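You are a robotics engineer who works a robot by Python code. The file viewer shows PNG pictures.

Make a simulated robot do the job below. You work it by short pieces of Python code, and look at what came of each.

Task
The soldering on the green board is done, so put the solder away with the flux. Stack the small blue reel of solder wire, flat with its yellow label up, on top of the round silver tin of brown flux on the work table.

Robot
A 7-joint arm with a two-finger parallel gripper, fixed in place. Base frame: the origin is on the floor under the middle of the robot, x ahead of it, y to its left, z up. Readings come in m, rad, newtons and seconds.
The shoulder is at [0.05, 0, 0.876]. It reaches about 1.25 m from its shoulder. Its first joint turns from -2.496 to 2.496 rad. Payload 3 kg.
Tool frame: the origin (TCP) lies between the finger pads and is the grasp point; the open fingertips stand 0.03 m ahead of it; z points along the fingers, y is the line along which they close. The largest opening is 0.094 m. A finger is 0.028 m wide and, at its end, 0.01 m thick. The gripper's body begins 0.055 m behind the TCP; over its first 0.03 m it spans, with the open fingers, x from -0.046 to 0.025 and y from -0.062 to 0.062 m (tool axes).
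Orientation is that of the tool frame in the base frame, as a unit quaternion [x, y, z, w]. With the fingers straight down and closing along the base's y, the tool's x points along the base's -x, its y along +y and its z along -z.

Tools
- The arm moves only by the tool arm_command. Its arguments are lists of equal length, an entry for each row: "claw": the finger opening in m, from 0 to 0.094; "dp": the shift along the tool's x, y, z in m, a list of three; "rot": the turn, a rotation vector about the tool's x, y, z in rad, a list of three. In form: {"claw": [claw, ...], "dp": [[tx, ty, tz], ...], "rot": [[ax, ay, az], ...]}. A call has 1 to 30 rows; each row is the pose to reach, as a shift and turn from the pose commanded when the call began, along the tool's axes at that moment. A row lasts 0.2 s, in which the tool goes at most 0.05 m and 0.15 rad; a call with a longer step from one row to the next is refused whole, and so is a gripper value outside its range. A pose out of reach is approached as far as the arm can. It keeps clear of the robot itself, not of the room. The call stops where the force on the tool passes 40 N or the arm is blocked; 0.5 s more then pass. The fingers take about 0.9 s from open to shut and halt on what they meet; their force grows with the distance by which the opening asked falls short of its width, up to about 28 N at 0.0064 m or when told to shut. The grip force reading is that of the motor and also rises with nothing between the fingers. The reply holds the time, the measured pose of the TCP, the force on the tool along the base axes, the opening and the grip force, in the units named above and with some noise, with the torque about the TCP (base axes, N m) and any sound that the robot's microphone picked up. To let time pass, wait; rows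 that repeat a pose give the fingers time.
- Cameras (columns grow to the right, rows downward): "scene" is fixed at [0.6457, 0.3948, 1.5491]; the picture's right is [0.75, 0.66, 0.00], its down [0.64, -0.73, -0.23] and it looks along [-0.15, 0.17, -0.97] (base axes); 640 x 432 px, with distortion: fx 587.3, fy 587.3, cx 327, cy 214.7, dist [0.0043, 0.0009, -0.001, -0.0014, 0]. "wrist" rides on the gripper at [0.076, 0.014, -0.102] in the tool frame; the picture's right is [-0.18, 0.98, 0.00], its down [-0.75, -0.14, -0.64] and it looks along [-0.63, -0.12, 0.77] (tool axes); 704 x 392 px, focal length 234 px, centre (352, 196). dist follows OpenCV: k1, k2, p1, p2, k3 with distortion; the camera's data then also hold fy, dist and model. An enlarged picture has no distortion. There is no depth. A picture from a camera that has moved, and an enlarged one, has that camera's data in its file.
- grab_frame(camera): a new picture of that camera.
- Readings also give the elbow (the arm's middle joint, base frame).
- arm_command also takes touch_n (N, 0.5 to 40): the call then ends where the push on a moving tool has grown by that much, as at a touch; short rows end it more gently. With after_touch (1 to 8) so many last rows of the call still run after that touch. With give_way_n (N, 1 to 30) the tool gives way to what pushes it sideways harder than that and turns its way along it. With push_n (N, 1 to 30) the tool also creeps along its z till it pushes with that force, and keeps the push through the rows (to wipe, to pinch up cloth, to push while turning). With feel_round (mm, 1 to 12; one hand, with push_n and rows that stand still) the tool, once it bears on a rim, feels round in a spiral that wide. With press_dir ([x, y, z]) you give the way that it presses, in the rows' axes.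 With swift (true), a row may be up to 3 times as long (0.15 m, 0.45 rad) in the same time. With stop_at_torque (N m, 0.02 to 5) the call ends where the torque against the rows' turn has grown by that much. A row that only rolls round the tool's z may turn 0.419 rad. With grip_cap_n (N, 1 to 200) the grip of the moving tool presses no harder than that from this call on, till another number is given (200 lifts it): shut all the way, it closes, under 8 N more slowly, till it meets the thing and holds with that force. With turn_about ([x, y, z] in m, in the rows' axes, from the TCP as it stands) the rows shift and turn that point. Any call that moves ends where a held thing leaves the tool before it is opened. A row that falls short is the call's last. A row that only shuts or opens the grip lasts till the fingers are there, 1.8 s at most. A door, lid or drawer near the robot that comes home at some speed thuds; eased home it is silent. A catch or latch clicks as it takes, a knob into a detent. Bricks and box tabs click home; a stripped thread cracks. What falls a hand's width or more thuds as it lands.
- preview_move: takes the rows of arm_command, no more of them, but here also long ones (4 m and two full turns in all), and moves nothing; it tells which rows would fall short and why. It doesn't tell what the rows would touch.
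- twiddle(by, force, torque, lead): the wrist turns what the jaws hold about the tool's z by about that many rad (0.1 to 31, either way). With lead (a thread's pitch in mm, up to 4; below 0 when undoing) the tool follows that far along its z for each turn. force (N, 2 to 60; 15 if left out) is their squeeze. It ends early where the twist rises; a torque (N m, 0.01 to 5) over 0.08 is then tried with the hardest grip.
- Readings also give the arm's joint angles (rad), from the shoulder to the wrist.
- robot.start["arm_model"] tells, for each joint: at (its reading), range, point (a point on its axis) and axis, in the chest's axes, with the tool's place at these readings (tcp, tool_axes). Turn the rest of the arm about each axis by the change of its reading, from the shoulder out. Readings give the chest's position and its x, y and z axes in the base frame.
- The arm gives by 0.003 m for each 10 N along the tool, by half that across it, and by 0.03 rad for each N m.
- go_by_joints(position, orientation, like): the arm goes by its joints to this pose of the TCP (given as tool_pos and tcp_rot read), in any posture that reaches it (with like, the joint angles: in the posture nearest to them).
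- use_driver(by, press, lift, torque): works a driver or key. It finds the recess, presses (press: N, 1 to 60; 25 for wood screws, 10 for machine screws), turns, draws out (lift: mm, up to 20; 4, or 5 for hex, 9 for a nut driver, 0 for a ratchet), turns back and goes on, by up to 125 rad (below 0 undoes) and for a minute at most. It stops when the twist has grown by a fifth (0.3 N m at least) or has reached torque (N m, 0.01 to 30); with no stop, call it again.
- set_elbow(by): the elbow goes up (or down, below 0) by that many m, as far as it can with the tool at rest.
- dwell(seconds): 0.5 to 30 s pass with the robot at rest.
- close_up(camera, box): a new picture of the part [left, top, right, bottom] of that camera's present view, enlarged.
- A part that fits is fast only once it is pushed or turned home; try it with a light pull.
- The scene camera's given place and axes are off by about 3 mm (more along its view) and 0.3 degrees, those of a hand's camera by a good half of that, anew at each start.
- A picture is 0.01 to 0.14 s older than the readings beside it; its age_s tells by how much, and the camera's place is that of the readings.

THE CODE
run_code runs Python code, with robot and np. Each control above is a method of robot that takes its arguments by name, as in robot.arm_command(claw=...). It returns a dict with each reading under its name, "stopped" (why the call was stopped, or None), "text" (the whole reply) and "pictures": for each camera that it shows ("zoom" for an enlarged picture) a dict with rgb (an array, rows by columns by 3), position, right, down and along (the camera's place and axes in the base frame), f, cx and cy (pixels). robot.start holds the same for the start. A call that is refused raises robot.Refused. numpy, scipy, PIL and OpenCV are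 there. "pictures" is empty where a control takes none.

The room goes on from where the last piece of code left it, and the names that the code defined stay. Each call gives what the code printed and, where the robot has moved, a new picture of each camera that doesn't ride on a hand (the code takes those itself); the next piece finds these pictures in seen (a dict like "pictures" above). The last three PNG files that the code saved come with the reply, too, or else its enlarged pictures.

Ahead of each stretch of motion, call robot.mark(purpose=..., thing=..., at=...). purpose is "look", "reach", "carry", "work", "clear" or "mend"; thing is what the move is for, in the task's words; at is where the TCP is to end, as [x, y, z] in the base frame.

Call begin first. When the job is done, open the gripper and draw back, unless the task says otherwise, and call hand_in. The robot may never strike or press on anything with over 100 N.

Request:
begin()

```text
The code runs in /workdir/runs/start0.
time: 0.0
tool_pos: [0.4507, 0.3462, 0.839]
tcp_rot: [-0.001, 1.0, 0.001, -0.001]
wrist_force: [0.0, 0.5, 0.1]
ft_torque: [0.0, -0.01, 0.01]
opening: 0.094
grip_force: 0.1
joint angles: [-0.738, 0.194, -0.01, 0.504, 0.009, 0.178, 0.742]
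elbow: [0.3482, 0.2774, 1.3171]
chest position: [0.0102, -0.0116, 0.9655]
chest axes: [[0.9999, 0.0004, -0.0104], [-0.0003, 0.9999, 0.0114], [0.0104, -0.0114, 0.9999]]
at 0 s; pictures: scene
```

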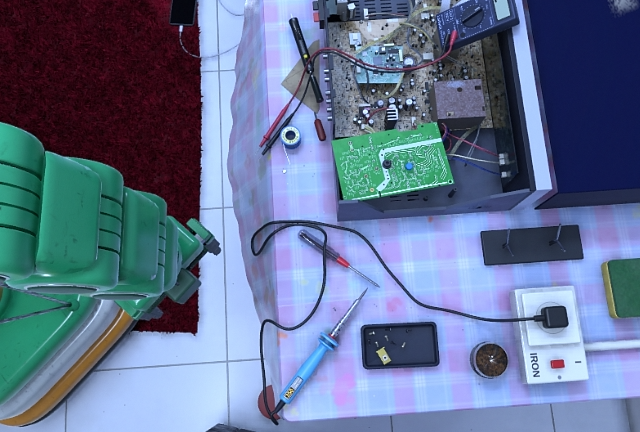

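```python
print(robot.start.keys())
for k,v in robot.start.items():
    if k!='pictures': print(k, v)
for k,v in robot.start['pictures'].items():
    print(k,{a:b for a,b in v.items() if a!='rgb'})
from PIL import Image
z1=robot.close_up(camera='scene', box=[250,110,340,185])
z2=robot.close_up(camera='scene', box=[445,325,535,400])
w=robot.grab_frame(camera='wrist')
Image.fromarray(z1['pictures']['zoom']['rgb']).save('z1.png')
Image.fromarray(z2['pictures']['zoom']['rgb']).save('z2.png')
Image.fromarray(w['pictures']['wrist']['rgb']).save('w.png')
for z in (z1,z2,w):
  for k,v in z['pictures'].items():
    print(k,v['rgb'].shape,{a:b for a,b in v.items() if a!='rgb'})
```

```text
dict_keys(['stopped', 'text', 'time', 'tool_pos', 'tcp_rot', 'wrist_force', 'ft_torque', 'opening', 'grip_force', 'joint angles', 'elbow', 'chest position', 'chest axes', 'pictures', 'arm_model'])
stopped None
text time: 0.0
tool_pos: [0.4507, 0.3462, 0.839]
tcp_rot: [-0.001, 1.0, 0.001, -0.001]
wrist_force: [0.0, 0.5, 0.1]
ft_torque: [0.0, -0.01, 0.01]
opening: 0.094
grip_force: 0.1
joint angles: [-0.738, 0.194, -0.01, 0.504, 0.009, 0.178, 0.742]
elbow: [0.3482, 0.2774, 1.3171]
chest position: [0.0102, -0.0116, 0.9655]
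chest axes: [[0.9999, 0.0004, -0.0104], [-0.0003, 0.9999, 0.0114], [0.0104, -0.0114, 0.9999]]
time 0.0
tool_pos [0.4507, 0.3462, 0.839]
tcp_rot [-0.001, 1.0, 0.001, -0.001]
wrist_force [0.0, 0.5, 0.1]
ft_torque [0.0, -0.01, 0.01]
opening 0.094
grip_force 0.1
joint angles [-0.738, 0.194, -0.01, 0.504, 0.009, 0.178, 0.742]
elbow [0.3482, 0.2774, 1.3171]
chest position [0.0102, -0.0116, 0.9655]
chest axes [[0.9999, 0.0004, -0.0104], [-0.0003, 0.9999, 0.0114], [0.0104, -0.0114, 0.9999]]
arm_model {'at': [-0.73758, 0.1946, -0.011, 0.5051, 0.00855, 0.17872, 0.74176], 'range': [[-2.46091, 2.46091], [-0.41888, 0.64577], [-0.62832, 0.62832], [-0.29671, 0.64577], [-2.86234, 2.86234], [-0.68068, 0.68068], [-3.00197, 3.00197]], 'point': [[0.0409, 0.0099, -0.0891], [0.0731, 0.0442, 0.1518], [0.1378, 0.107, 0.2883], [0.334, 0.2926, 0.3513], [0.3663, 0.3194, 0.281], [0.4286, 0.368, 0.0647], [0.4299, 0.3667, 0.0047]], 'axis': [[0.0104, -0.0114, -0.9999], [-2.0172, 2.22, -0.0463], [1.2466, 1.1097, -1.1021], [-2.7241, 2.9259, -0.1351], [0.3944, 0.3276, -0.8586], [-2.0273, 2.2096, -0.0883], [0.0209, -0.0207, -0.9996]], 'slides': [False, False, False, False, False, False, False], 'tcp': [0.4327, 0.364, -0.1302], 'tool_axes': [[-0.9998, -0.0008, -0.0209], [-0.0004, 0.9998, -0.0207], [0.0209, -0.0207, -0.9996]]}
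scene {'position': array([0.6457, 0.3948, 1.5491]), 'right': array([0.7533, 0.6576, 0.    ]), 'down': array([ 0.6406, -0.7338, -0.2265]), 'along': array([-0.1489,  0.1706, -0.974 ]), 'f': 587.3, 'cx': 327.0, 'cy': 214.7, 'fy': 587.3, 'dist': array([ 0.0043,  0.0009, -0.001 , -0.0014,  0.    ]), 'model': 'radial', 'age_s': 0.098}
wrist {'position': array([0.3741, 0.3595, 0.9418]), 'right': array([0.1844, 0.9829, 0.0014]), 'down': array([ 0.7534, -0.1423,  0.6421]), 'along': array([ 0.6312, -0.1173, -0.7667]), 'f': 233.7, 'cx': 352.0, 'cy': 196.0, 'age_s': 0.021}
zoom (435, 640, 3) {'position': array([0.6457, 0.3948, 1.5491]), 'right': array([0.7533, 0.6576, 0.    ]), 'down': array([ 0.6406, -0.7338, -0.2265]), 'along': array([-0.1489,  0.1706, -0.974 ]), 'f': 3410.2, 'cx': 505.5, 'cy': 607.3, 'age_s': 0.098}
zoom (435, 640, 3) {'position': array([0.6457, 0.3948, 1.5491]), 'right': array([0.7533, 0.6576, 0.    ]), 'down': array([ 0.6406, -0.7338, -0.2265]), 'along': array([-0.1489,  0.1706, -0.974 ]), 'f': 3402.9, 'cx': -625.8, 'cy': -639.9, 'age_s': 0.098}
wrist (392, 704, 3) {'position': array([0.3741, 0.3595, 0.9418]), 'right': array([0.1844, 0.9829, 0.0014]), 'down': array([ 0.7534, -0.1423,  0.6421]), 'along': array([ 0.6312, -0.1173, -0.7667]), 'f': 233.7, 'cx': 352.0, 'cy': 196.0, 'age_s': 0.021}
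at 0 s; pictures: z1.png, z2.png, w.png
```

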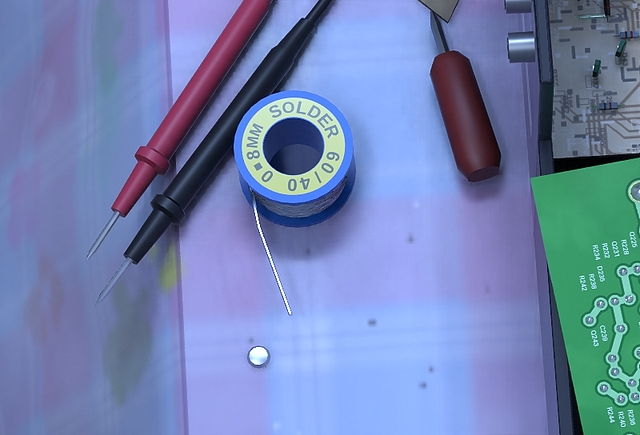

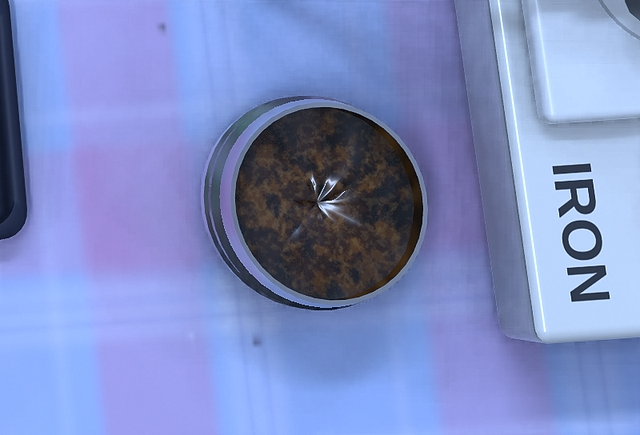

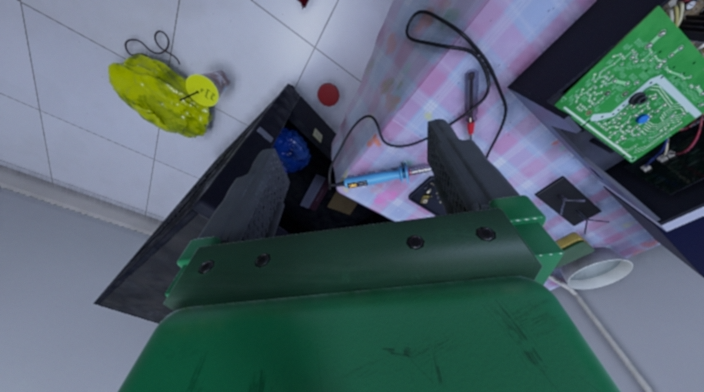

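```python
import cv2
from scipy.spatial.transform import Rotation as Rot
def ray(p,u,v):
    fx=p['f']; fy=p.get('fy',fx)
    if 'dist' in p and p['dist'] is not None:
        K=np.array([[fx,0,p['cx']],[0,fy,p['cy']],[0,0,1.]])
        x,y=cv2.undistortPoints(np.array([[[u,v]]],float),K,np.array(p['dist'],float))[0,0]
    else:
        x=(u-p['cx'])/fx; y=(v-p['cy'])/fy
    d=np.array(p['along'])+x*np.array(p['right'])+y*np.array(p['down'])
    return np.array(p['position'],float), d/np.linalg.norm(d)
def onz(p,u,v,z):
    o,d=ray(p,u,v); return o+d*(z-o[2])/d[2]
def proj(p,X):
    r=np.array(X)-p['position']; zz=r@p['along']
    return np.stack([p['cx']+p['f']*(r@p['right'])/zz, p['cy']+p['f']*(r@p['down'])/zz],-1)
def tri(*rays):
    A=np.zeros((3,3));b=np.zeros(3)
    for o,d in rays:
        M=np.eye(3)-np.outer(d,d);A+=M;b+=M@o
    X=np.linalg.solve(A,b)
    return X,[float(np.linalg.norm(np.cross(X-o,d))) for o,d in rays]
def zoom(cam,box,name=None):
    p=robot.close_up(camera=cam,box=list(box))['pictures']['zoom']
    if name: Image.fromarray(p['rgb']).save(name)
    return p
Z1=z1['pictures']['zoom'];Z2=z2['pictures']['zoom'];W0=w['pictures']['wrist'];S0=robot.start['pictures']['scene']
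A=zoom('scene',[240,200,440,340],'a.png')
B=zoom('wrist',[390,40,560,170],'b.png')
C=zoom('scene',[230,0,470,170],'c.png')
```

```text
at 0 s; pictures: a.png, b.png, c.png
```

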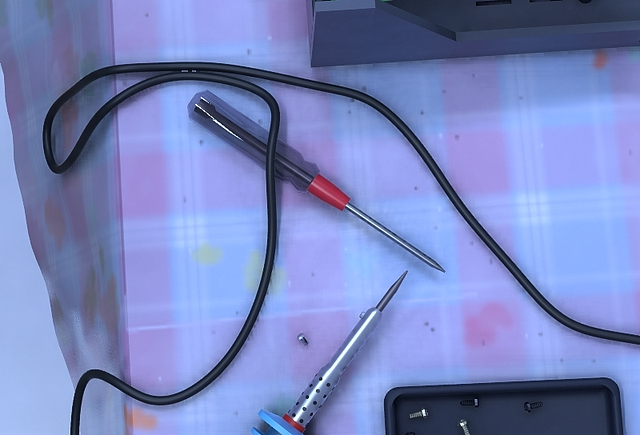

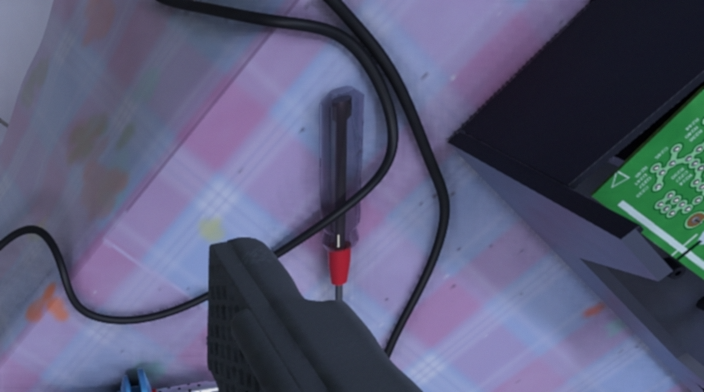

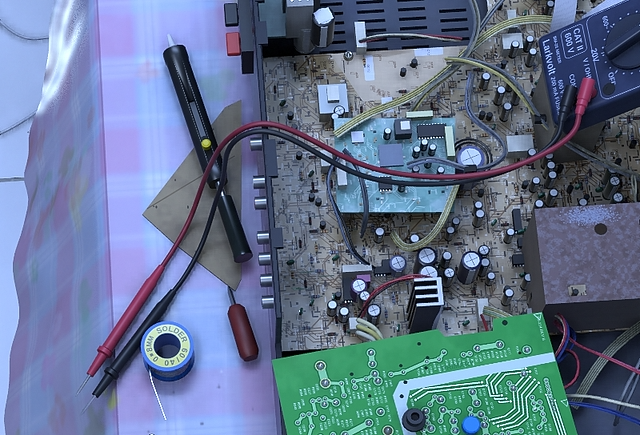

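```python
for a,b in [((207,254),(211,229)),((601,60),(593,310)),((143,418),(47,303)),((328,192),(340,266)),((311,67),(448,141))]:
    print(tri(ray(A,*a),ray(B,*b)))
```

```text
(array([0.54116925, 0.45561062, 0.56215708]), [0.0009945575204359806, 0.0009945575204357686])
(array([0.6339849 , 0.68023273, 0.56024988]), [0.001030383129096166, 0.0010303831290960999])
(array([0.57312192, 0.36504804, 0.55185355]), [0.0019735612229401516, 0.0019735612229402617])
(array([0.56943393, 0.52232665, 0.57512079]), [0.0007256906225561968, 0.0007256906225562811])
(array([0.51596513, 0.57015784, 0.56624583]), [0.0010264530552459986, 0.001026453055245816])
at 0 s; pictures: none, as the robot has not moved
```

```python
np.set_printoptions(precision=4,suppress=True)
Za=zoom('scene',[262,116,322,160],'a.png')
Zb=zoom('scene',[455,335,525,385],'b.png')
print({k:v for k,v in Za.items() if k!='rgb'})
for z in (0.56,0.58,0.59):
    print(z,'reel top',onz(Z1,294,146,z), np.linalg.norm(onz(Z1,234,146,z)-onz(Z1,354,146,z)))
    print(z,'reel bot',onz(Z1,297,171,z))
    print(z,'tin top',onz(Z2,327,203,z), np.linalg.norm(onz(Z2,327,99,z)-onz(Z2,327,307,z)))
Zc=zoom('scene',[400,200,640,420],'c.png')
```

```text
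{'position': array([0.6457, 0.3948, 1.5491]), 'right': array([0.7533, 0.6576, 0.    ]), 'down': array([ 0.6406, -0.7338, -0.2265]), 'along': array([-0.1489,  0.1706, -0.974 ]), 'f': 5812.6, 'cx': 666.1, 'cy': 976.3, 'age_s': 0.098}
0.56 reel top [0.3497 0.635  0.56  ] 0.03689279688472844
0.56 reel bot [0.3559 0.6295 0.56  ]
0.56 tin top [0.8576 0.5609 0.56  ] 0.05709540689327463
0.58 reel top [0.3557 0.6301 0.58  ] 0.03614680968657389
0.58 reel bot [0.3617 0.6248 0.58  ]
0.58 tin top [0.8533 0.5575 0.58  ] 0.055940914791499874
0.59 reel top [0.3587 0.6277 0.59  ] 0.03577381608749681
0.59 reel bot [0.3647 0.6224 0.59  ]
0.59 tin top [0.8512 0.5558 0.59  ] 0.055363668740612375
at 0 s; pictures: a.png, b.png, c.png
```

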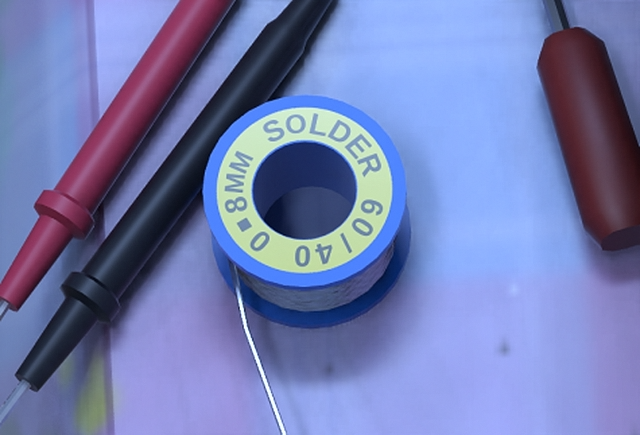

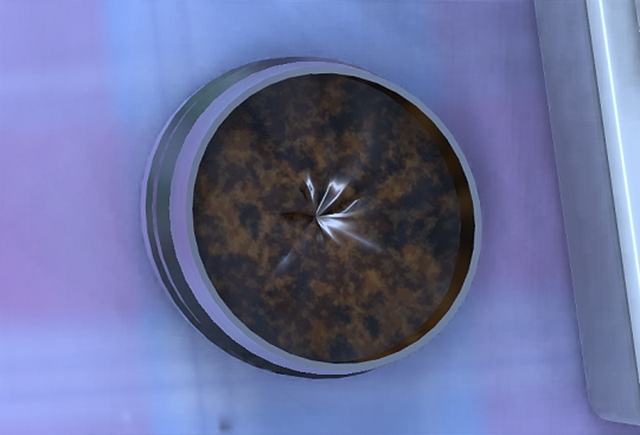

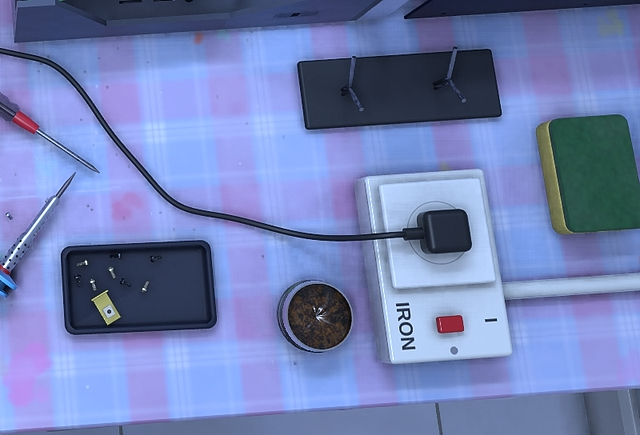

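```python
from scipy.optimize import least_squares
def circ_pts(c,r,z,n=200):
    t=np.linspace(0,2*np.pi,n); return np.stack([c[0]+r*np.cos(t),c[1]+r*np.sin(t),np.full(n,z)],1)
def fitc(p,pts,z):
    P=np.array([onz(p,u,v,z)[:2] for u,v in pts])
    s=least_squares(lambda x:np.linalg.norm(P-x[:2],axis=1)-x[2],[*P.mean(0),0.02]); return s.x, np.abs(s.fun).max()
top=[(203,190),(406,190),(304,95),(304,287),(233,122),(376,258)]
bot=[(411,232),(308,327),(380,302),(250,307)]
hole_top=[(252,190),(357,190),(304,141),(304,240)]
for z in (0.585,0.59,0.595): print('top',z,fitc(Za,top,z),fitc(Za,hole_top,z))
print('bot',fitc(Za,bot,0.56))
ttop=[(187,215),(482,218),(330,62),(335,374),(437,108),(440,326),(230,325)]
tbot=[(140,215),(300,57),(305,379),(180,110),(185,325)]
for z in (0.575,0.58,0.585): print('tin top',z,fitc(Zb,ttop,z))
print(fitc(Zb,[(140,215),(180,110),(185,325),(150,160),(152,275)],0.56))
A=zoom('scene',[320,110,480,225],'a.png')
B=zoom('wrist',[500,0,704,180],'b.png')
```

```text
top 0.585 (array([0.3571, 0.6287, 0.0179]), np.float64(0.00013818048011301348)) (array([0.3571, 0.6287, 0.0092]), np.float64(1.6996899825667128e-06))
top 0.59 (array([0.3586, 0.6275, 0.0178]), np.float64(0.0001374638507631483)) (array([0.3586, 0.6275, 0.0092]), np.float64(1.6908750776357256e-06))
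top 0.595 (array([0.3601, 0.6263, 0.0177]), np.float64(0.0001367472213928203)) (array([0.3601, 0.6263, 0.0091]), np.float64(1.682060172933722e-06))
bot (array([0.3564, 0.6296, 0.0177]), np.float64(7.413321564792019e-05))
tin top 0.575 (array([0.8546, 0.559 , 0.0277]), np.float64(0.000708899085758781))
tin top 0.58 (array([0.8535, 0.5581, 0.0276]), np.float64(0.0007052603466202248))
tin top 0.585 (array([0.8524, 0.5573, 0.0274]), np.float64(0.0007016216074191353))
(array([0.8523, 0.5554, 0.0282]), np.float64(0.00012020492955872389))
at 0 s; pictures: a.png, b.png
```

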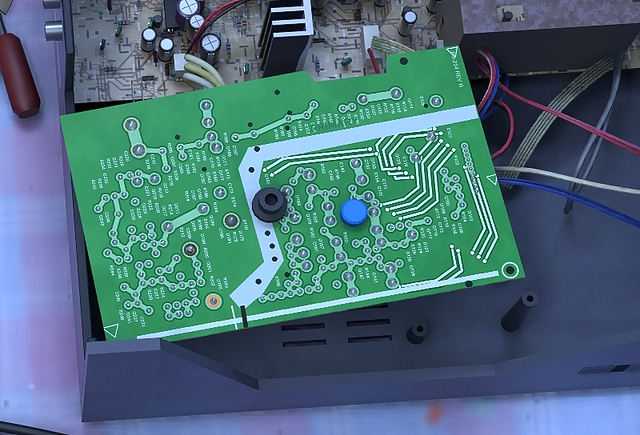

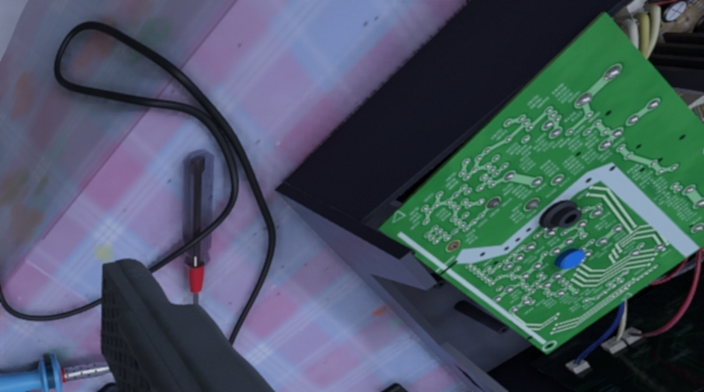

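```python
for n,a,b in [('board corner',(61,115),(604,12)),('tri',(111,329),(398,216)),('orange',(213,301),(453,245)),('ring',(510,270),(548,344)),('blue',(353,212),(573,260)),('pad',(131,124),(614,71)),('black',(269,202),(568,215))]:
    print(n,tri(ray(A,*a),ray(B,*b)))
print('probe black tip',onz(Z1,100,300,0.563),'guard',onz(Z1,167,208,0.565),'end',onz(Z1,305,22,0.565))
print('handle',onz(Z1,450,55,0.566),onz(Z1,483,178,0.566))
print('wire',onz(Z1,253,197,0.575),onz(Z1,259,230,0.568),onz(Z1,290,315,0.561))
print('box', [onz(Zc,u,v,0.56) for u,v in [(357,180),(378,362)]],[onz(Zc,u,v,0.6) for u,v in [(366,177),(390,362),(511,355),(482,168)]])
```

```text
board corner (array([0.4327, 0.6502, 0.6505]), [0.0002119699744343071, 0.00021196997443425627])
tri (array([0.5107, 0.5923, 0.6524]), [0.0004667428730879452, 0.0004667428730877901])
orange (array([0.5347, 0.63  , 0.6515]), [0.0007499176392164795, 0.0007499176392164107])
ring (array([0.6198, 0.7233, 0.6496]), [0.0009229051589034316, 0.000922905158903369])
blue (array([0.5545, 0.6972, 0.6563]), [0.0008976138177583402, 0.0008976138177582256])
pad (array([0.458 , 0.6665, 0.6522]), [0.0006231312500207313, 0.0006231312500207648])
black (array([0.5249, 0.6771, 0.6581]), [0.0012801606373820831, 0.0012801606373822204])
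probe black tip [0.3394 0.5587 0.563 ] guard [0.3355 0.5934 0.565 ] end [0.3267 0.6662 0.565 ]
handle [0.3679 0.6872 0.566 ] [0.4019 0.6637 0.566 ]
wire [0.3558 0.6111 0.575 ] [0.3622 0.606  0.568 ] [0.3855 0.5935 0.561 ]
box [array([0.8134, 0.6715, 0.56  ]), array([0.9164, 0.5637, 0.56  ])] [array([0.8107, 0.6671, 0.6   ]), array([0.9125, 0.5631, 0.6   ]), array([0.9812, 0.6301, 0.6   ]), array([0.8777, 0.7353, 0.6   ])]
at 0 s; pictures: none, as the robot has not moved
```

```python
reel=np.array([0.3568,0.629])
for z in (0.62,0.635,0.65):
    a=onz(C,255,40,z);b=onz(C,276,345,z)
    d=(b-a)[:2];d/=np.linalg.norm(d);n=np.array([-d[1],d[0]])
    print(z,a,b,n,(a[:2]-reel)@n)
for yaw in (0,7,15,20,30):
    c,s=np.cos(np.radians(yaw)),np.sin(np.radians(yaw))
    print(yaw,(0.046*np.array([c,s])+0.062*np.array([-s,c]))@n)
R0=np.array([[-1,0,0],[0,1,0],[0,0,-1.]])
def Ryaw(deg): return Rot.from_euler('z',deg,degrees=True).as_matrix()@R0
cmd={'p':np.array(robot.start['tool_pos']),'R':Rot.from_quat(robot.start['tcp_rot']).as_matrix()}
def rows(ps,Rs,claws):
    return dict(claw=[float(c) for c in claws],dp=[(cmd['R'].T@(np.array(p)-cmd['p'])).tolist() for p in ps],rot=[Rot.from_matrix(cmd['R'].T@R).as_rotvec().tolist() for R in Rs])
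for yaw in (10,20):
    ps=[[0.357,0.629,0.69],[0.357,0.629,0.60],[0.357,0.629,0.74],[0.6,0.55,0.74],[0.853,0.557,0.70],[0.853,0.557,0.615]]
    print(robot.preview_move(**rows(ps,[Ryaw(yaw)]*6,[0.06]*6))['text'])
D=zoom('scene',[270,20,370,150],'a.png')
```

```text
0.62 [0.2641 0.8259 0.62  ] [0.4209 0.6676 0.62  ] [0.7107 0.7035] 0.07268709006502123
0.635 [0.2703 0.819  0.635 ] [0.4245 0.6632 0.635 ] [0.7107 0.7035] 0.07216883155255939
0.65 [0.2765 0.812  0.65  ] [0.4281 0.6588 0.65  ] [0.7107 0.7035] 0.07165057304009749
0 0.07630815874812051
7 0.07431258733789813
15 0.07067790448110166
20 0.06770202231541654
30 0.06023106782445541
would fall short: row 5, 6 (row 5: the arm can't take that pose from this posture; short by 0.124 m and 0.0 rad; no clear posture reaches the last pose from here)
would fall short: row 5, 6 (row 5: the arm can't take that pose from this posture; short by 0.124 m and 0.0 rad; no clear posture reaches the last pose from here)
at 0 s; pictures: scene, a.png
```

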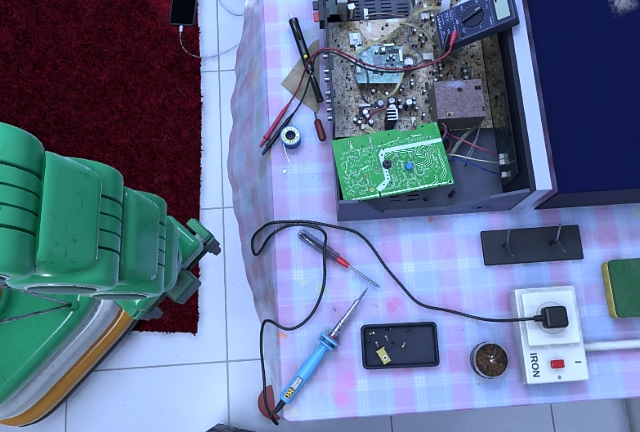

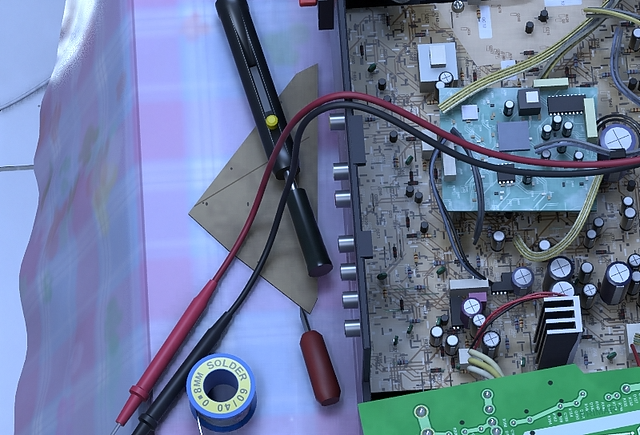

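```python
def Rt(yaw,tilt): return Rot.from_euler('z',yaw,degrees=True).as_matrix()@Rot.from_euler('y',-tilt,degrees=True).as_matrix()@R0
print(Rt(0,30))
tin=np.array([0.853,0.557])
for yaw in (20,35,50):
  for tilt in (15,20,25,30,35,40,45):
    R=Rt(yaw,tilt)
    ps=[np.array([*tin,z])-0.018*R[:,2] for z in (0.66,0.62,0.59)]
    ps=[np.array([0.6,0.5,0.72])]+ps
    print(yaw,tilt,robot.preview_move(**rows(ps,[R]*4,[0.06]*4))['text'])
```

```text
[[-0.866  0.     0.5  ]
 [ 0.     1.     0.   ]
 [-0.5    0.    -0.866]]
20 15 would fall short: row 2, 3, 4 (row 2: the arm can't take that pose from this posture; short by 0.042 m and 0.0 rad; no clear posture reaches the last pose from here; it does with the tool turned by [0.454, -0.227, 0.105] rad about the base axes)
20 20 would fall short: row 2, 3, 4 (row 2: the arm can't take that pose from this posture; short by 0.021 m and 0.0 rad; no clear posture reaches the last pose from here; it does with the tool turned by [0.227, -0.122, 0.07] rad about the base axes)
20 25 would fall short: row 3, 4 (row 3: joint 2 at its end (1 is at the shoulder); short by 0.038 m and 0.0 rad; no clear posture reaches the last pose from here; it does with the tool turned by [0.227, -0.122, 0.087] rad about the base axes)
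20 30 every row is in reach
20 35 every row is in reach
20 40 every row is in reach
20 45 every row is in reach
35 15 would fall short: row 2, 3, 4 (row 2: the arm can't take that pose from this posture; short by 0.039 m and 0.0 rad; no clear posture reaches the last pose from here; it does with the tool turned by [0.157, -0.209, 0.0] rad about the base axes)
35 20 would fall short: row 2, 3, 4 (row 2: the arm can't take that pose from this posture; short by 0.017 m and 0.0 rad; no clear posture reaches the last pose from here; it does with the tool turned by [0.244, -0.052, 0.07] rad about the base axes)
35 25 would fall short: row 3, 4 (row 3: joint 2 at its end (1 is at the shoulder); short by 0.011 m and 0.0 rad; no clear posture reaches the last pose from here; it does with the tool turned by [0.244, -0.052, 0.087] rad about the base axes)
35 30 every row is in reach
35 35 every row is in reach
35 40 every row is in reach
35 45 every row is in reach
50 15 would fall short: row 2, 3, 4 (row 2: the arm can't take that pose from this posture; short by 0.043 m and 0.0 rad; no clear posture reaches the last pose from here; it does with the tool turned by [0.401, -0.332, 0.0] rad about the base axes)
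50 20 would fall short: row 2, 3, 4 (row 2: the arm can't take that pose from this posture; short by 0.021 m and 0.0 rad; no clear posture reaches the last pose from here; it does with the tool turned by [0.192, -0.175, 0.0] rad about the base axes)
50 25 would fall short: row 3, 4 (row 3: joint 2 at its end (1 is at the shoulder); short by 0.029 m and 0.0 rad; no clear posture reaches the last pose from here; it does with the tool turned by [0.192, -0.175, 0.0] rad about the base axes)
50 30 every row is in reach
50 35 every row is in reach
50 40 every row is in reach
50 45 every row is in reach
at 0 s; pictures: scene
```

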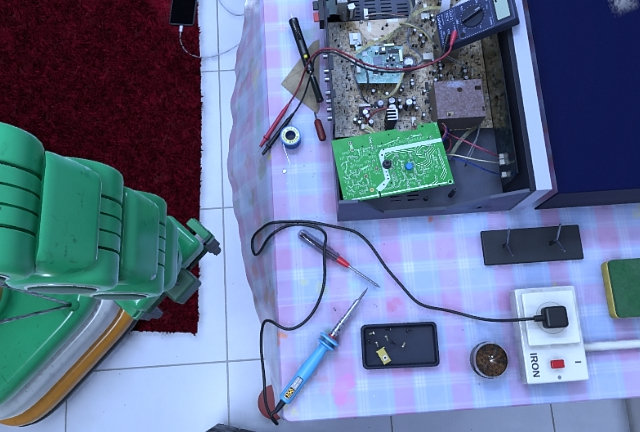

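```python
for yaw in (0,10,25,45,65,90):
  for tilt in (20,25,30,35,40):
    R=Rt(yaw,tilt)
    ps=[np.array([*reel,z])-0.018*R[:,2] for z in (0.70,0.64,0.58)]
    print(yaw,tilt,robot.preview_move(**rows(ps,[R]*3,[0.06]*3))['text'])
```

```text
0 20 every row is in reach
0 25 every row is in reach
0 30 every row is in reach
0 35 every row is in reach
0 40 every row is in reach
10 20 every row is in reach
10 25 every row is in reach
10 30 every row is in reach
10 35 every row is in reach
10 40 every row is in reach
25 20 every row is in reach
25 25 every row is in reach
25 30 every row is in reach
25 35 every row is in reach
25 40 every row is in reach
45 20 every row is in reach
45 25 every row is in reach
45 30 every row is in reach
45 35 every row is in reach
45 40 every row is in reach
65 20 every row is in reach
65 25 every row is in reach
65 30 every row is in reach
65 35 every row is in reach
65 40 every row is in reach
90 20 every row is in reach
90 25 every row is in reach
90 30 every row is in reach
90 35 every row is in reach
90 40 every row is in reach
at 0 s; pictures: scene
```

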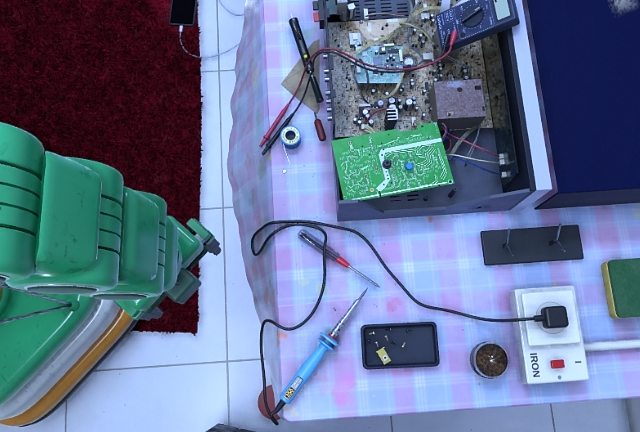

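```python
from scipy.spatial.transform import Slerp
cmd['claw']=0.094
def ease(n):
    t=np.arange(1,n+1)/n; return 0.5-0.5*np.cos(np.pi*t)
def line(p,R,claw,n):
    s=ease(n); sl=Slerp([0,1],Rot.from_matrix([cmd['R'],R]))
    return [cmd['p']+(np.array(p)-cmd['p'])*k for k in s],[sl(min(k,1)).as_matrix() for k in s],[cmd['claw']+(claw-cmd['claw'])*k for k in s]
def run(ps,Rs,cs,**kw):
    r=robot.arm_command(**rows(ps,Rs,cs),**kw)
    print(r['text'])
    if r['stopped'] is None:
        cmd.update(p=np.array(ps[-1]),R=Rs[-1],claw=cs[-1])
    else:
        cmd.update(p=np.array(r['tool_pos']),R=Rot.from_quat(r['tcp_rot']).as_matrix(),claw=cs[-1])
    print('err',np.array(r['tool_pos'])-ps[-1],(Rot.from_quat(r['tcp_rot'])*Rot.from_matrix(Rs[-1]).inv()).as_rotvec())
    return r
TILT=32
Rg=Rt(55,TILT)
pre=np.array([0.353,0.623,0.604])-0.085*Rg[:,2]
path=line(pre,Rg,0.058,14)
print(pre,robot.preview_move(**rows(*path))['text'])
robot.mark(purpose='reach',thing='small blue reel of solder wire',at=pre.tolist())
r=run(*path)
W1=robot.grab_frame(camera='wrist')['pictures']['wrist'];Image.fromarray(W1['rgb']).save('w.png')
u,v=proj(W1,[*reel,0.572]);print(u,v)
W1z=zoom('wrist',[int(u-63),int(v-38),int(u+63),int(v+32)],'a.png')
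```

```text
[0.3272 0.5861 0.6761] every row is in reach
time: 4.0
tool_pos: [0.3258, 0.5867, 0.6747]
tcp_rot: [-0.443, 0.853, 0.127, 0.246]
wrist_force: [0.1, 0.0, 0.7]
ft_torque: [-0.01, 0.0, -0.02]
opening: 0.058
grip_force: 0.1
joint angles: [-1.035, 0.326, -0.291, 0.51, 0.051, -0.138, 0.604]
elbow: [0.1652, 0.4578, 1.1295]
joints allow a turn about the tool's z of: [4.189, -4.538]
chest position: [0.0017, -0.0011, 0.9656]
chest axes: [[1.0, 0.0003, -0.001], [-0.0003, 1.0, 0.001], [0.001, -0.001, 1.0]]
err [-0.0014  0.0006 -0.0014] [ 0.0012 -0.0024 -0.0023]
348.8527974329951 96.22253154642814
at 4 s; pictures: scene, w.png, a.png
```

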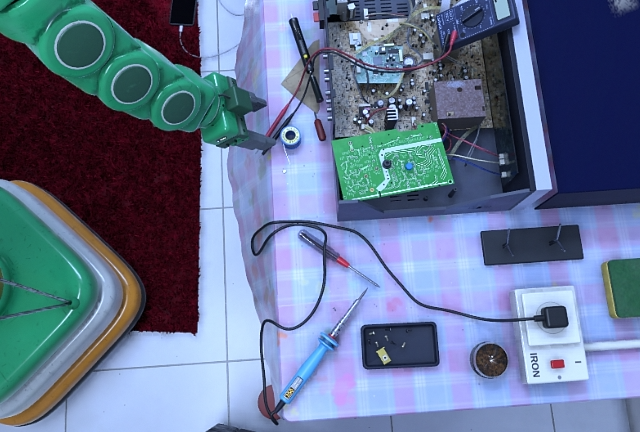

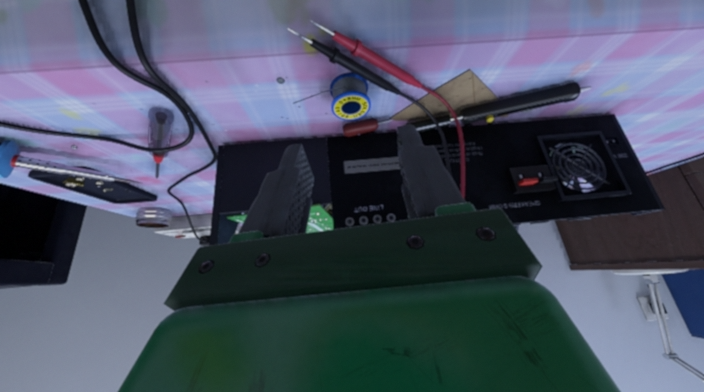

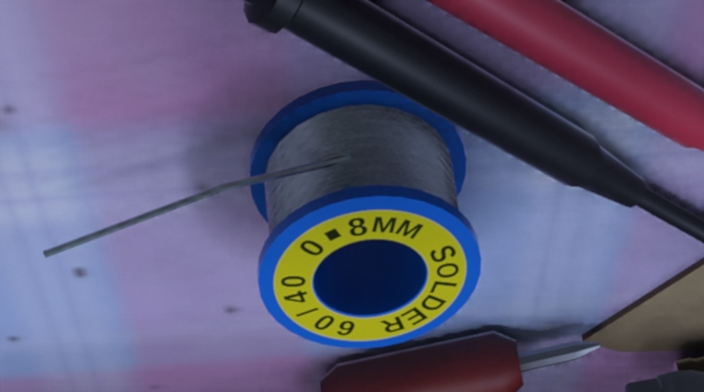

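```python
for n,a,b in [('wire end',(290,315),(45,254)),('wire bend',(259,230),(226,186)),('speck1',(372,322),(80,272)),('speck2',(411,239),(231,310)),('hole',(294,146),(371,278)),('dot',(259,166),(333,235)),('speck3',(487,289),(13,339))]:
    print(n,tri(ray(Z1,*a),ray(W1z,*b)))
lab=[(273,281),(468,268),(375,202),(365,343)]
holew=[(313,281),(428,274),(372,239),(368,317)]
for z in (0.58,0.585,0.59,0.595): print(z,fitc(W1z,lab,z),fitc(W1z,holew,z),fitc(Za,hole_top,z))
for z in (0.556,0.56,0.564): print(z,fitc(W1z,[(360,80),(300,97),(262,130),(251,165),(466,165)],z))
u,v=proj(W1,[*tin,0.572]);print(u,v)
W1t=zoom('wrist',[int(u-54),int(v-30),int(u+54),int(v+30)],'a.png')
W1f=zoom('wrist',[230,100,480,240],'b.png')
Sf=zoom('scene',[210,85,330,175],'c.png')
```

```text
wire end (array([0.3895, 0.5911, 0.578 ]), [0.0011114745000687682, 0.0011114745000685097])
wire bend (array([0.3635, 0.6057, 0.5748]), [0.0012992608440667971, 0.0012992608440667408])
speck1 (array([0.4055, 0.6089, 0.562 ]), [0.0009351992274795851, 0.0009351992274794195])
speck2 (array([0.3969, 0.6363, 0.5619]), [0.0007367459936072266, 0.0007367459936072449])
hole (array([0.3566, 0.6297, 0.5839]), [0.0005544616642010697, 0.0005544616642010623])
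dot (array([0.3531, 0.6179, 0.5844]), [0.0005370830475509215, 0.000537083047550932])
speck3 (array([0.43  , 0.626 , 0.5612]), [0.013305196697160966, 0.013305196697160817])
0.58 (array([0.3596, 0.634 , 0.0163]), np.float64(0.0005105115670256677)) (array([0.3599, 0.6343, 0.0094]), np.float64(4.445532857376769e-06)) (array([0.3556, 0.6299, 0.0093]), np.float64(1.7085048875879055e-06))
0.585 (array([0.3556, 0.6292, 0.0157]), np.float64(0.0004924850290398478)) (array([0.3559, 0.6295, 0.009 ]), np.float64(4.288557825091535e-06)) (array([0.3571, 0.6287, 0.0092]), np.float64(1.6996899825667128e-06))
0.59 (array([0.3516, 0.6244, 0.0152]), np.float64(0.0004744584910739164)) (array([0.3519, 0.6247, 0.0087]), np.float64(4.13158279413163e-06)) (array([0.3586, 0.6275, 0.0092]), np.float64(1.6908750776357256e-06))
0.595 (array([0.3476, 0.6197, 0.0146]), np.float64(0.00045643195302732045)) (array([0.3479, 0.6199, 0.0084]), np.float64(3.9746077619088466e-06)) (array([0.3601, 0.6263, 0.0091]), np.float64(1.682060172933722e-06))
0.556 (array([0.3608, 0.6356, 0.0183]), np.float64(0.00013808782160317987))
0.56 (array([0.358 , 0.6323, 0.0179]), np.float64(0.00013475236712532854))
0.564 (array([0.3552, 0.629 , 0.0175]), np.float64(0.00013141691264455593))
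152.31379510560774 215.80293463902888
at 4 s; pictures: a.png, b.png, c.png
```

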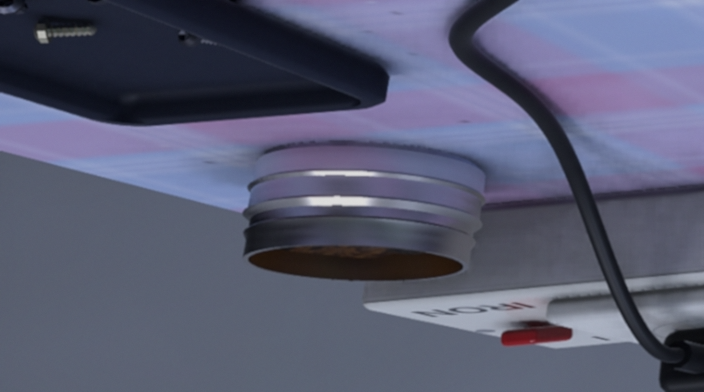

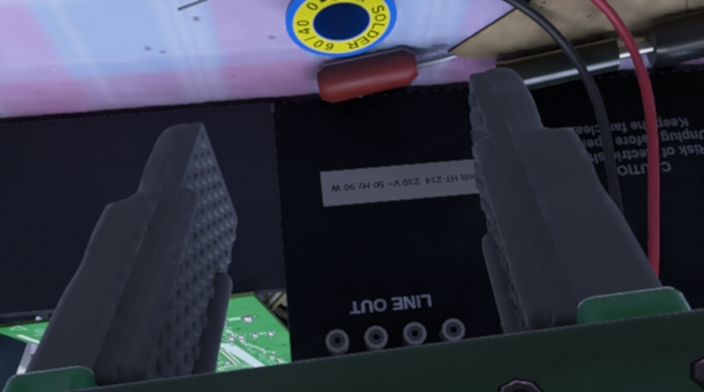

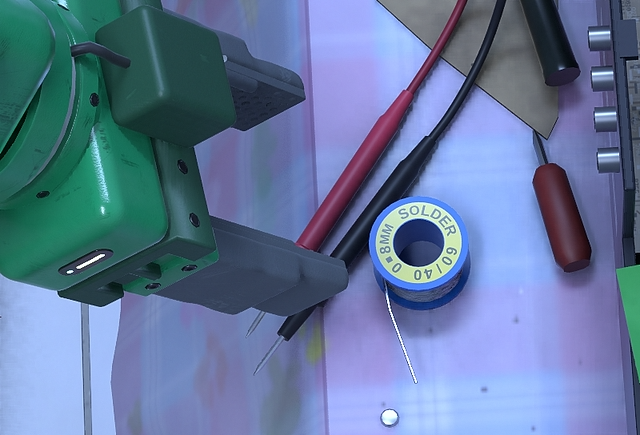

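```python
Fa=zoom('scene',[235,90,285,160],'a.png')
Fb=zoom('wrist',[370,110,478,200],'b.png')
Fc=zoom('wrist',[240,130,348,230],'c.png')
Rm=Rot.from_quat(r['tcp_rot']).as_matrix(); pm=np.array(r['tool_pos'])
from PIL import ImageDraw
def overlay(p,polys,name):
    im=Image.fromarray(np.clip(255*(p['rgb']/255.)**0.7,0,255).astype(np.uint8));d=ImageDraw.Draw(im)
    for P in polys:
        d.line([tuple(x) for x in proj(p,P)],fill=(255,0,0),width=1)
    im.save(name)
polys=[]
for s in (1,-1):
    polys.append(np.array([pm+Rm@np.array([x,s*0.029,z]) for x,z in [(0.014,-0.02),(0.014,0),(-0.014,0),(0.014,0),(0.014,0.03),(-0.014,0.03),(-0.014,-0.02)]]))
overlay(Fa,polys,'a.png');overlay(Fb,polys,'b.png');overlay(Fc,polys,'c.png')
print('probe taper',tri(ray(Z1,279,56),ray(W1z,583,160)),tri(ray(Z1,308,21),ray(W1z,641,194)))
```

```text
probe taper (array([0.3286, 0.6523, 0.5674]), [0.0003713889384574845, 0.0003713889384572536]) (array([0.3273, 0.667 , 0.5664]), [0.0004918544787373096, 0.0004918544787376166])
at 4 s; pictures: a.png, b.png, c.png
```

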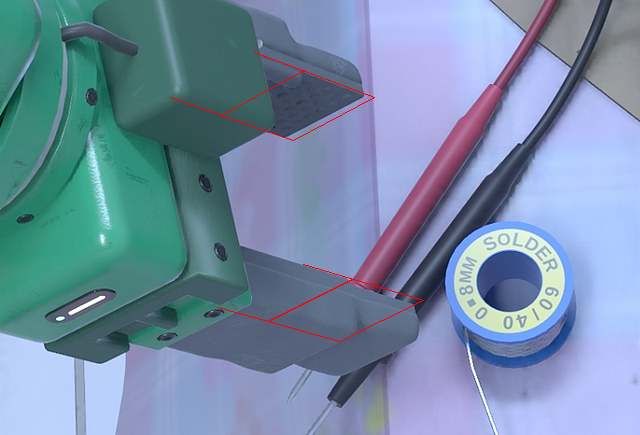

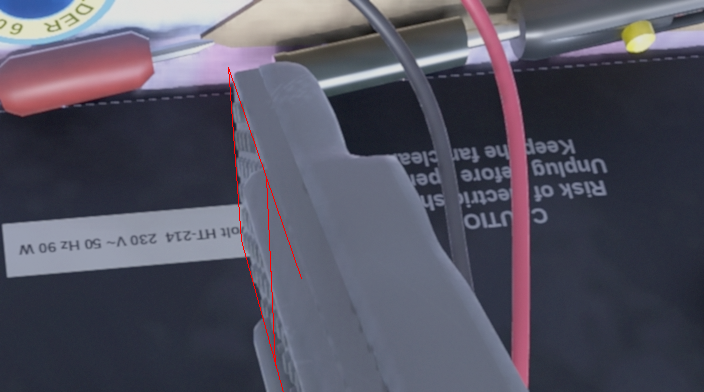

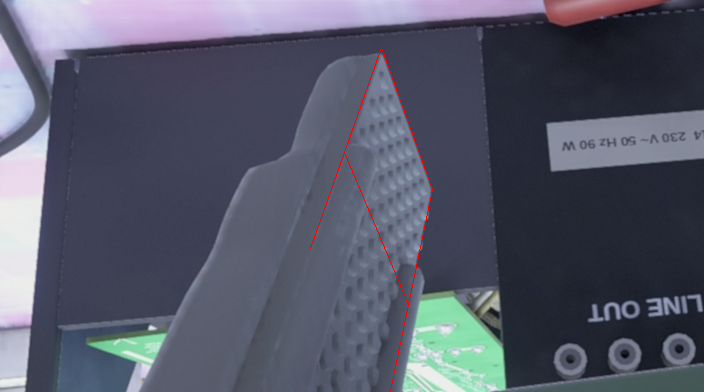

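```python
reel=np.array([0.3564,0.6299])
cmd['p']=pm.copy()
YAW=48
Rg=Rt(YAW,TILT); t=np.array([np.cos(np.radians(YAW)),np.sin(np.radians(YAW))])
corner=np.array([0.014,0,0.03])
pg=np.array([*(reel-0.002*t),0.5743])-Rg@corner
print(pg)
path=line(pg,Rg,0.050,10)
robot.mark(purpose='reach',thing='small blue reel of solder wire',at=pg.tolist())
r=run(*path)
W2=robot.grab_frame(camera='wrist')['pictures']['wrist'];Image.fromarray(W2['rgb']).save('w.png')
u,v=proj(W2,[*reel,0.575]);print(u,v)
W2z=zoom('wrist',[int(u-99),int(v-55),int(u+99),int(v+55)],'a.png')
S2=zoom('scene',[250,105,340,175],'b.png')
```

```text
[0.3524 0.6254 0.6072]
time: 6.5
tool_pos: [0.3539, 0.624, 0.6057]
tcp_rot: [-0.391, 0.878, 0.114, 0.251]
wrist_force: [0.3, -0.2, -0.2]
ft_torque: [0.01, 0.0, -0.01]
opening: 0.049
grip_force: 0.1
joint angles: [-0.785, 0.391, -0.471, 0.408, 0.548, -0.072, 0.353]
elbow: [0.1867, 0.4651, 1.0534]
joints allow a turn about the tool's z of: [2.793, -3.316]
chest position: [0.0017, -0.0011, 0.9656]
chest axes: [[1.0, 0.0003, -0.001], [-0.0003, 1.0, 0.001], [0.001, -0.001, 1.0]]
err [ 0.0015 -0.0014 -0.0015] [0.0027 0.0028 0.0013]
350.7992283985528 139.26696752554966
at 6 s; pictures: scene, w.png, a.png, b.png
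```

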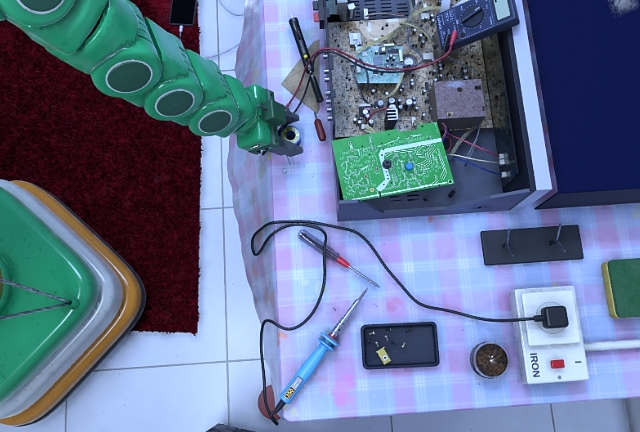

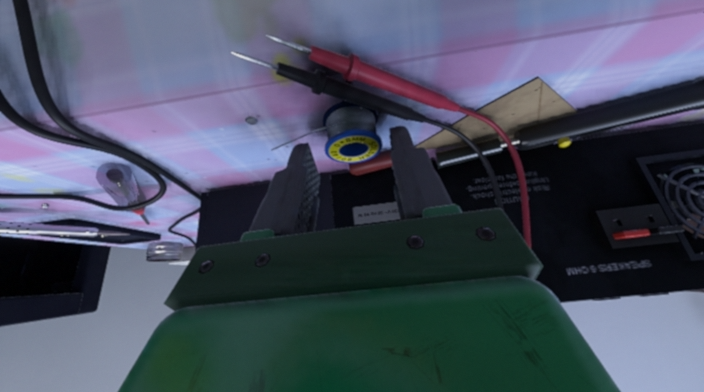

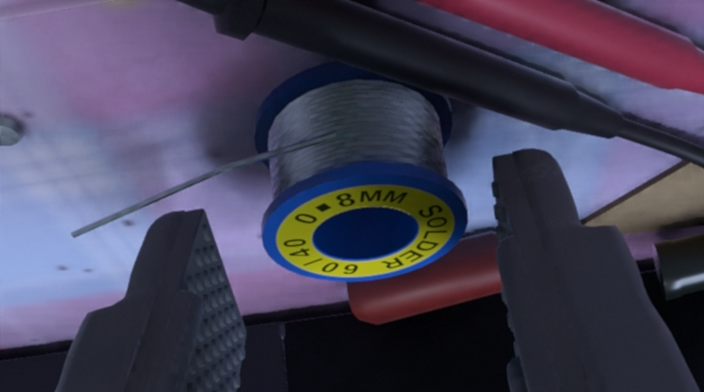

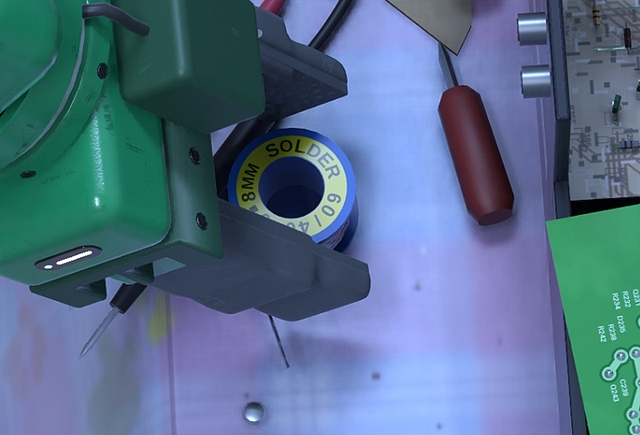

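```python
Rm=Rot.from_quat(r['tcp_rot']).as_matrix(); pm=np.array(r['tool_pos'])
X,e=tri(ray(W2z,366,233),ray(S2,291,187));print(X,e,Rm.T@(X-pm))
p2=pg+0.0017*Rg[:,1]+np.array([0,0,0.0008])
robot.mark(purpose='reach',thing='small blue reel of solder wire',at=p2.tolist())
r=run([p2,p2],[Rg,Rg],[0.044,0.0],grip_cap_n=18)
W3z=zoom('wrist',[251,84,449,194],'a.png')
S3=zoom('scene',[250,105,340,175],'b.png')
W3t=zoom('wrist',[115,222,223,282],'c.png')
```

```text
[0.3557 0.6301 0.5821] [0.000599765078180954, 0.0005997650781809216] [0.0077 0.0026 0.023 ]
time: 7.5
tool_pos: [0.352, 0.6254, 0.6075]
tcp_rot: [-0.391, 0.878, 0.112, 0.252]
wrist_force: [-1.2, 1.0, 1.3]
ft_torque: [-0.04, -0.02, 0.03]
opening: 0.035
grip_force: 15.3
joint angles: [-0.785, 0.389, -0.476, 0.408, 0.559, -0.07, 0.351]
elbow: [0.185, 0.4684, 1.059]
joints allow a turn about the tool's z of: [2.793, -3.316]
chest position: [0.0017, -0.0011, 0.9656]
chest axes: [[1.0, 0.0003, -0.001], [-0.0003, 1.0, 0.001], [0.001, -0.001, 1.0]]
err [ 0.0009 -0.0012 -0.0005] [-0.     -0.0005  0.0001]
at 8 s; pictures: scene, a.png, b.png, c.png
```

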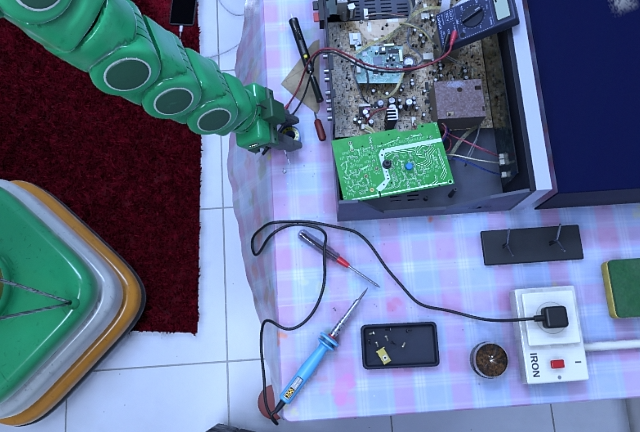

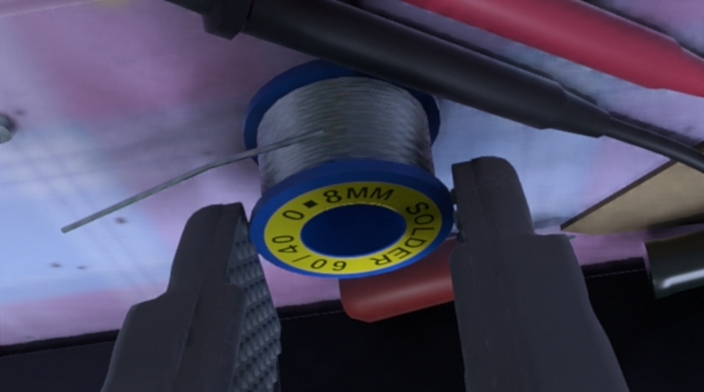

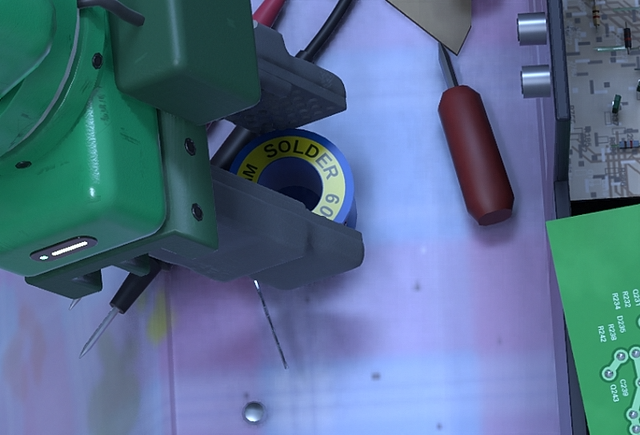

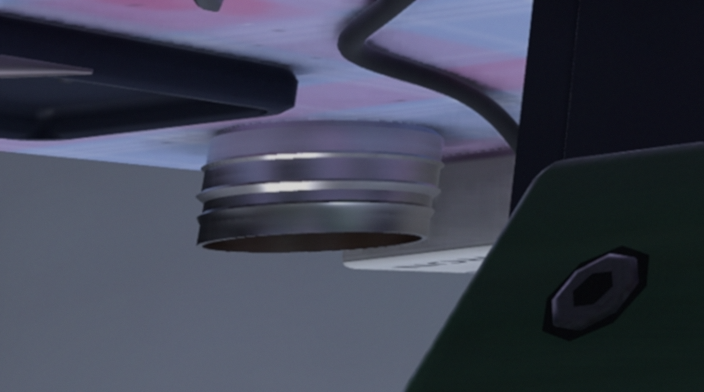

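```python
Rm=Rot.from_quat(r['tcp_rot']).as_matrix(); pm=np.array(r['tool_pos'])
top_tool=Rm.T@(np.array([0.356,0.630,0.5835])-pm); print(top_tool)
print('tin rim',tri(ray(W1t,357,262),ray(Zb,334.5,218)),tri(ray(W3t,314,241),ray(Zb,334.5,218)))
from scipy.interpolate import BSpline
Rp=Rt(38,TILT)
tin=np.array([0.8522,0.557])
H=0.022
hover=np.array([*tin,0.586+0.03+H])-Rp@top_tool
p0=cmd['p'].copy()
ctrl=np.array([p0,p0+[0.002,0,0.05],p0+[0.004,-0.005,0.135],[0.50,0.575,0.755],[0.70,0.555,0.735],hover+[-0.01,0,0.05],hover])
k=3;kn=np.r_[[0]*k,np.linspace(0,1,len(ctrl)-k+1),[1]*k]
P=BSpline(kn,ctrl,k)(np.linspace(0,1,600));L=np.r_[0,np.cumsum(np.linalg.norm(np.diff(P,axis=0),axis=1))]
n=28;s=ease(n)
ps=[np.array([np.interp(a*L[-1],L,P[:,i]) for i in range(3)]) for a in s]
Rs=[Rt(YAW+(38-YAW)*np.clip((a-0.1)/0.9,0,1),TILT) for a in s]
print(np.array([p+R@top_tool-[0,0,H] for p,R in zip(ps,Rs)]),L[-1])
carry=(ps,Rs,[0.0]*n)
print(robot.preview_move(**rows(*carry))['text'])
print(robot.preview_move(**rows(ps+[hover-[0,0,0.045]],Rs+[Rp],[0.0]*(n+1)))['text'])
```

```text
[0.0076 0.0001 0.0236]
tin rim (array([0.8515, 0.558 , 0.5912]), [0.0019553413952713558, 0.0019553413952712777]) (array([0.8519, 0.5586, 0.5898]), [0.002256470138468875, 0.002256470138468779])
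[[0.3552 0.6312 0.5639]
 [0.3554 0.6311 0.5699]
 [0.3558 0.631  0.5796]
 [0.3565 0.6308 0.5931]
 [0.3578 0.6301 0.6102]
 [0.3605 0.6287 0.6304]
 [0.3667 0.6259 0.6529]
 [0.38   0.6206 0.6749]
 [0.4027 0.6127 0.6905]
 [0.4311 0.6038 0.6991]
 [0.4624 0.5953 0.7029]
 [0.4955 0.5875 0.7039]
 [0.5297 0.5808 0.7032]
 [0.5646 0.5753 0.7013]
 [0.5995 0.5708 0.6986]
 [0.6341 0.5673 0.6952]
 [0.6677 0.5644 0.6914]
 [0.7001 0.5623 0.6873]
 [0.7307 0.5606 0.683 ]
 [0.7591 0.5594 0.6781]
 [0.7848 0.5585 0.6719]
 [0.807  0.5579 0.664 ]
 [0.825  0.5574 0.6544]
 [0.8381 0.5572 0.6434]
 [0.8461 0.5571 0.6325]
 [0.8501 0.557  0.6236]
 [0.8518 0.557  0.6179]
 [0.8522 0.557  0.616 ]] 0.6303444233918678
every row is in reach
every row is in reach
at 8 s; pictures: scene
```

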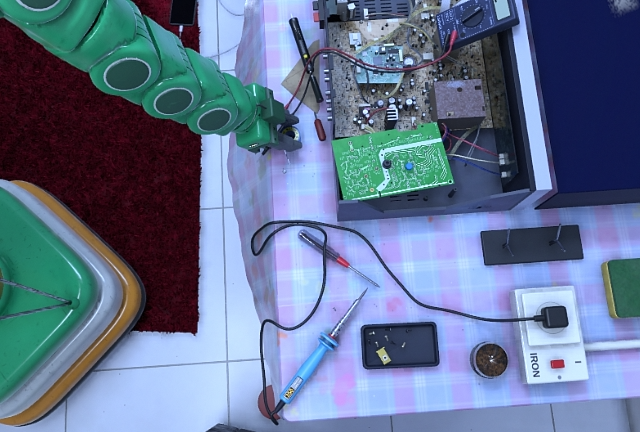

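```python
robot.mark(purpose='carry',thing='small blue reel of solder wire',at=hover.tolist())
r=run(*carry)
W4=robot.grab_frame(camera='wrist')['pictures']['wrist'];Image.fromarray(W4['rgb']).save('w.png')
W4z=zoom('wrist',[225,55,477,195],'a.png')
S4=zoom('scene',[445,315,555,400],'b.png')
```

```text
time: 13.6
tool_pos: [0.8451, 0.5508, 0.6633]
tcp_rot: [-0.312, 0.908, 0.089, 0.265]
wrist_force: [-0.3, -0.7, -0.2]
ft_torque: [0.0, 0.0, -0.03]
opening: 0.035
grip_force: 15.9
joint angles: [-0.799, 0.56, 0.129, 0.065, 0.12, 0.213, -0.188]
elbow: [0.5267, 0.3555, 0.9836]
joints allow a turn about the tool's z of: [3.142, -2.967]
chest position: [0.0097, -0.0099, 0.9662]
chest axes: [[0.9999, 0.0004, -0.0105], [-0.0003, 0.9999, 0.0113], [0.0105, -0.0113, 0.9999]]
err [-0.0024 -0.0024  0.0013] [ 0.0021 -0.0087 -0.0024]
at 14 s; pictures: scene, w.png, a.png, b.png
```

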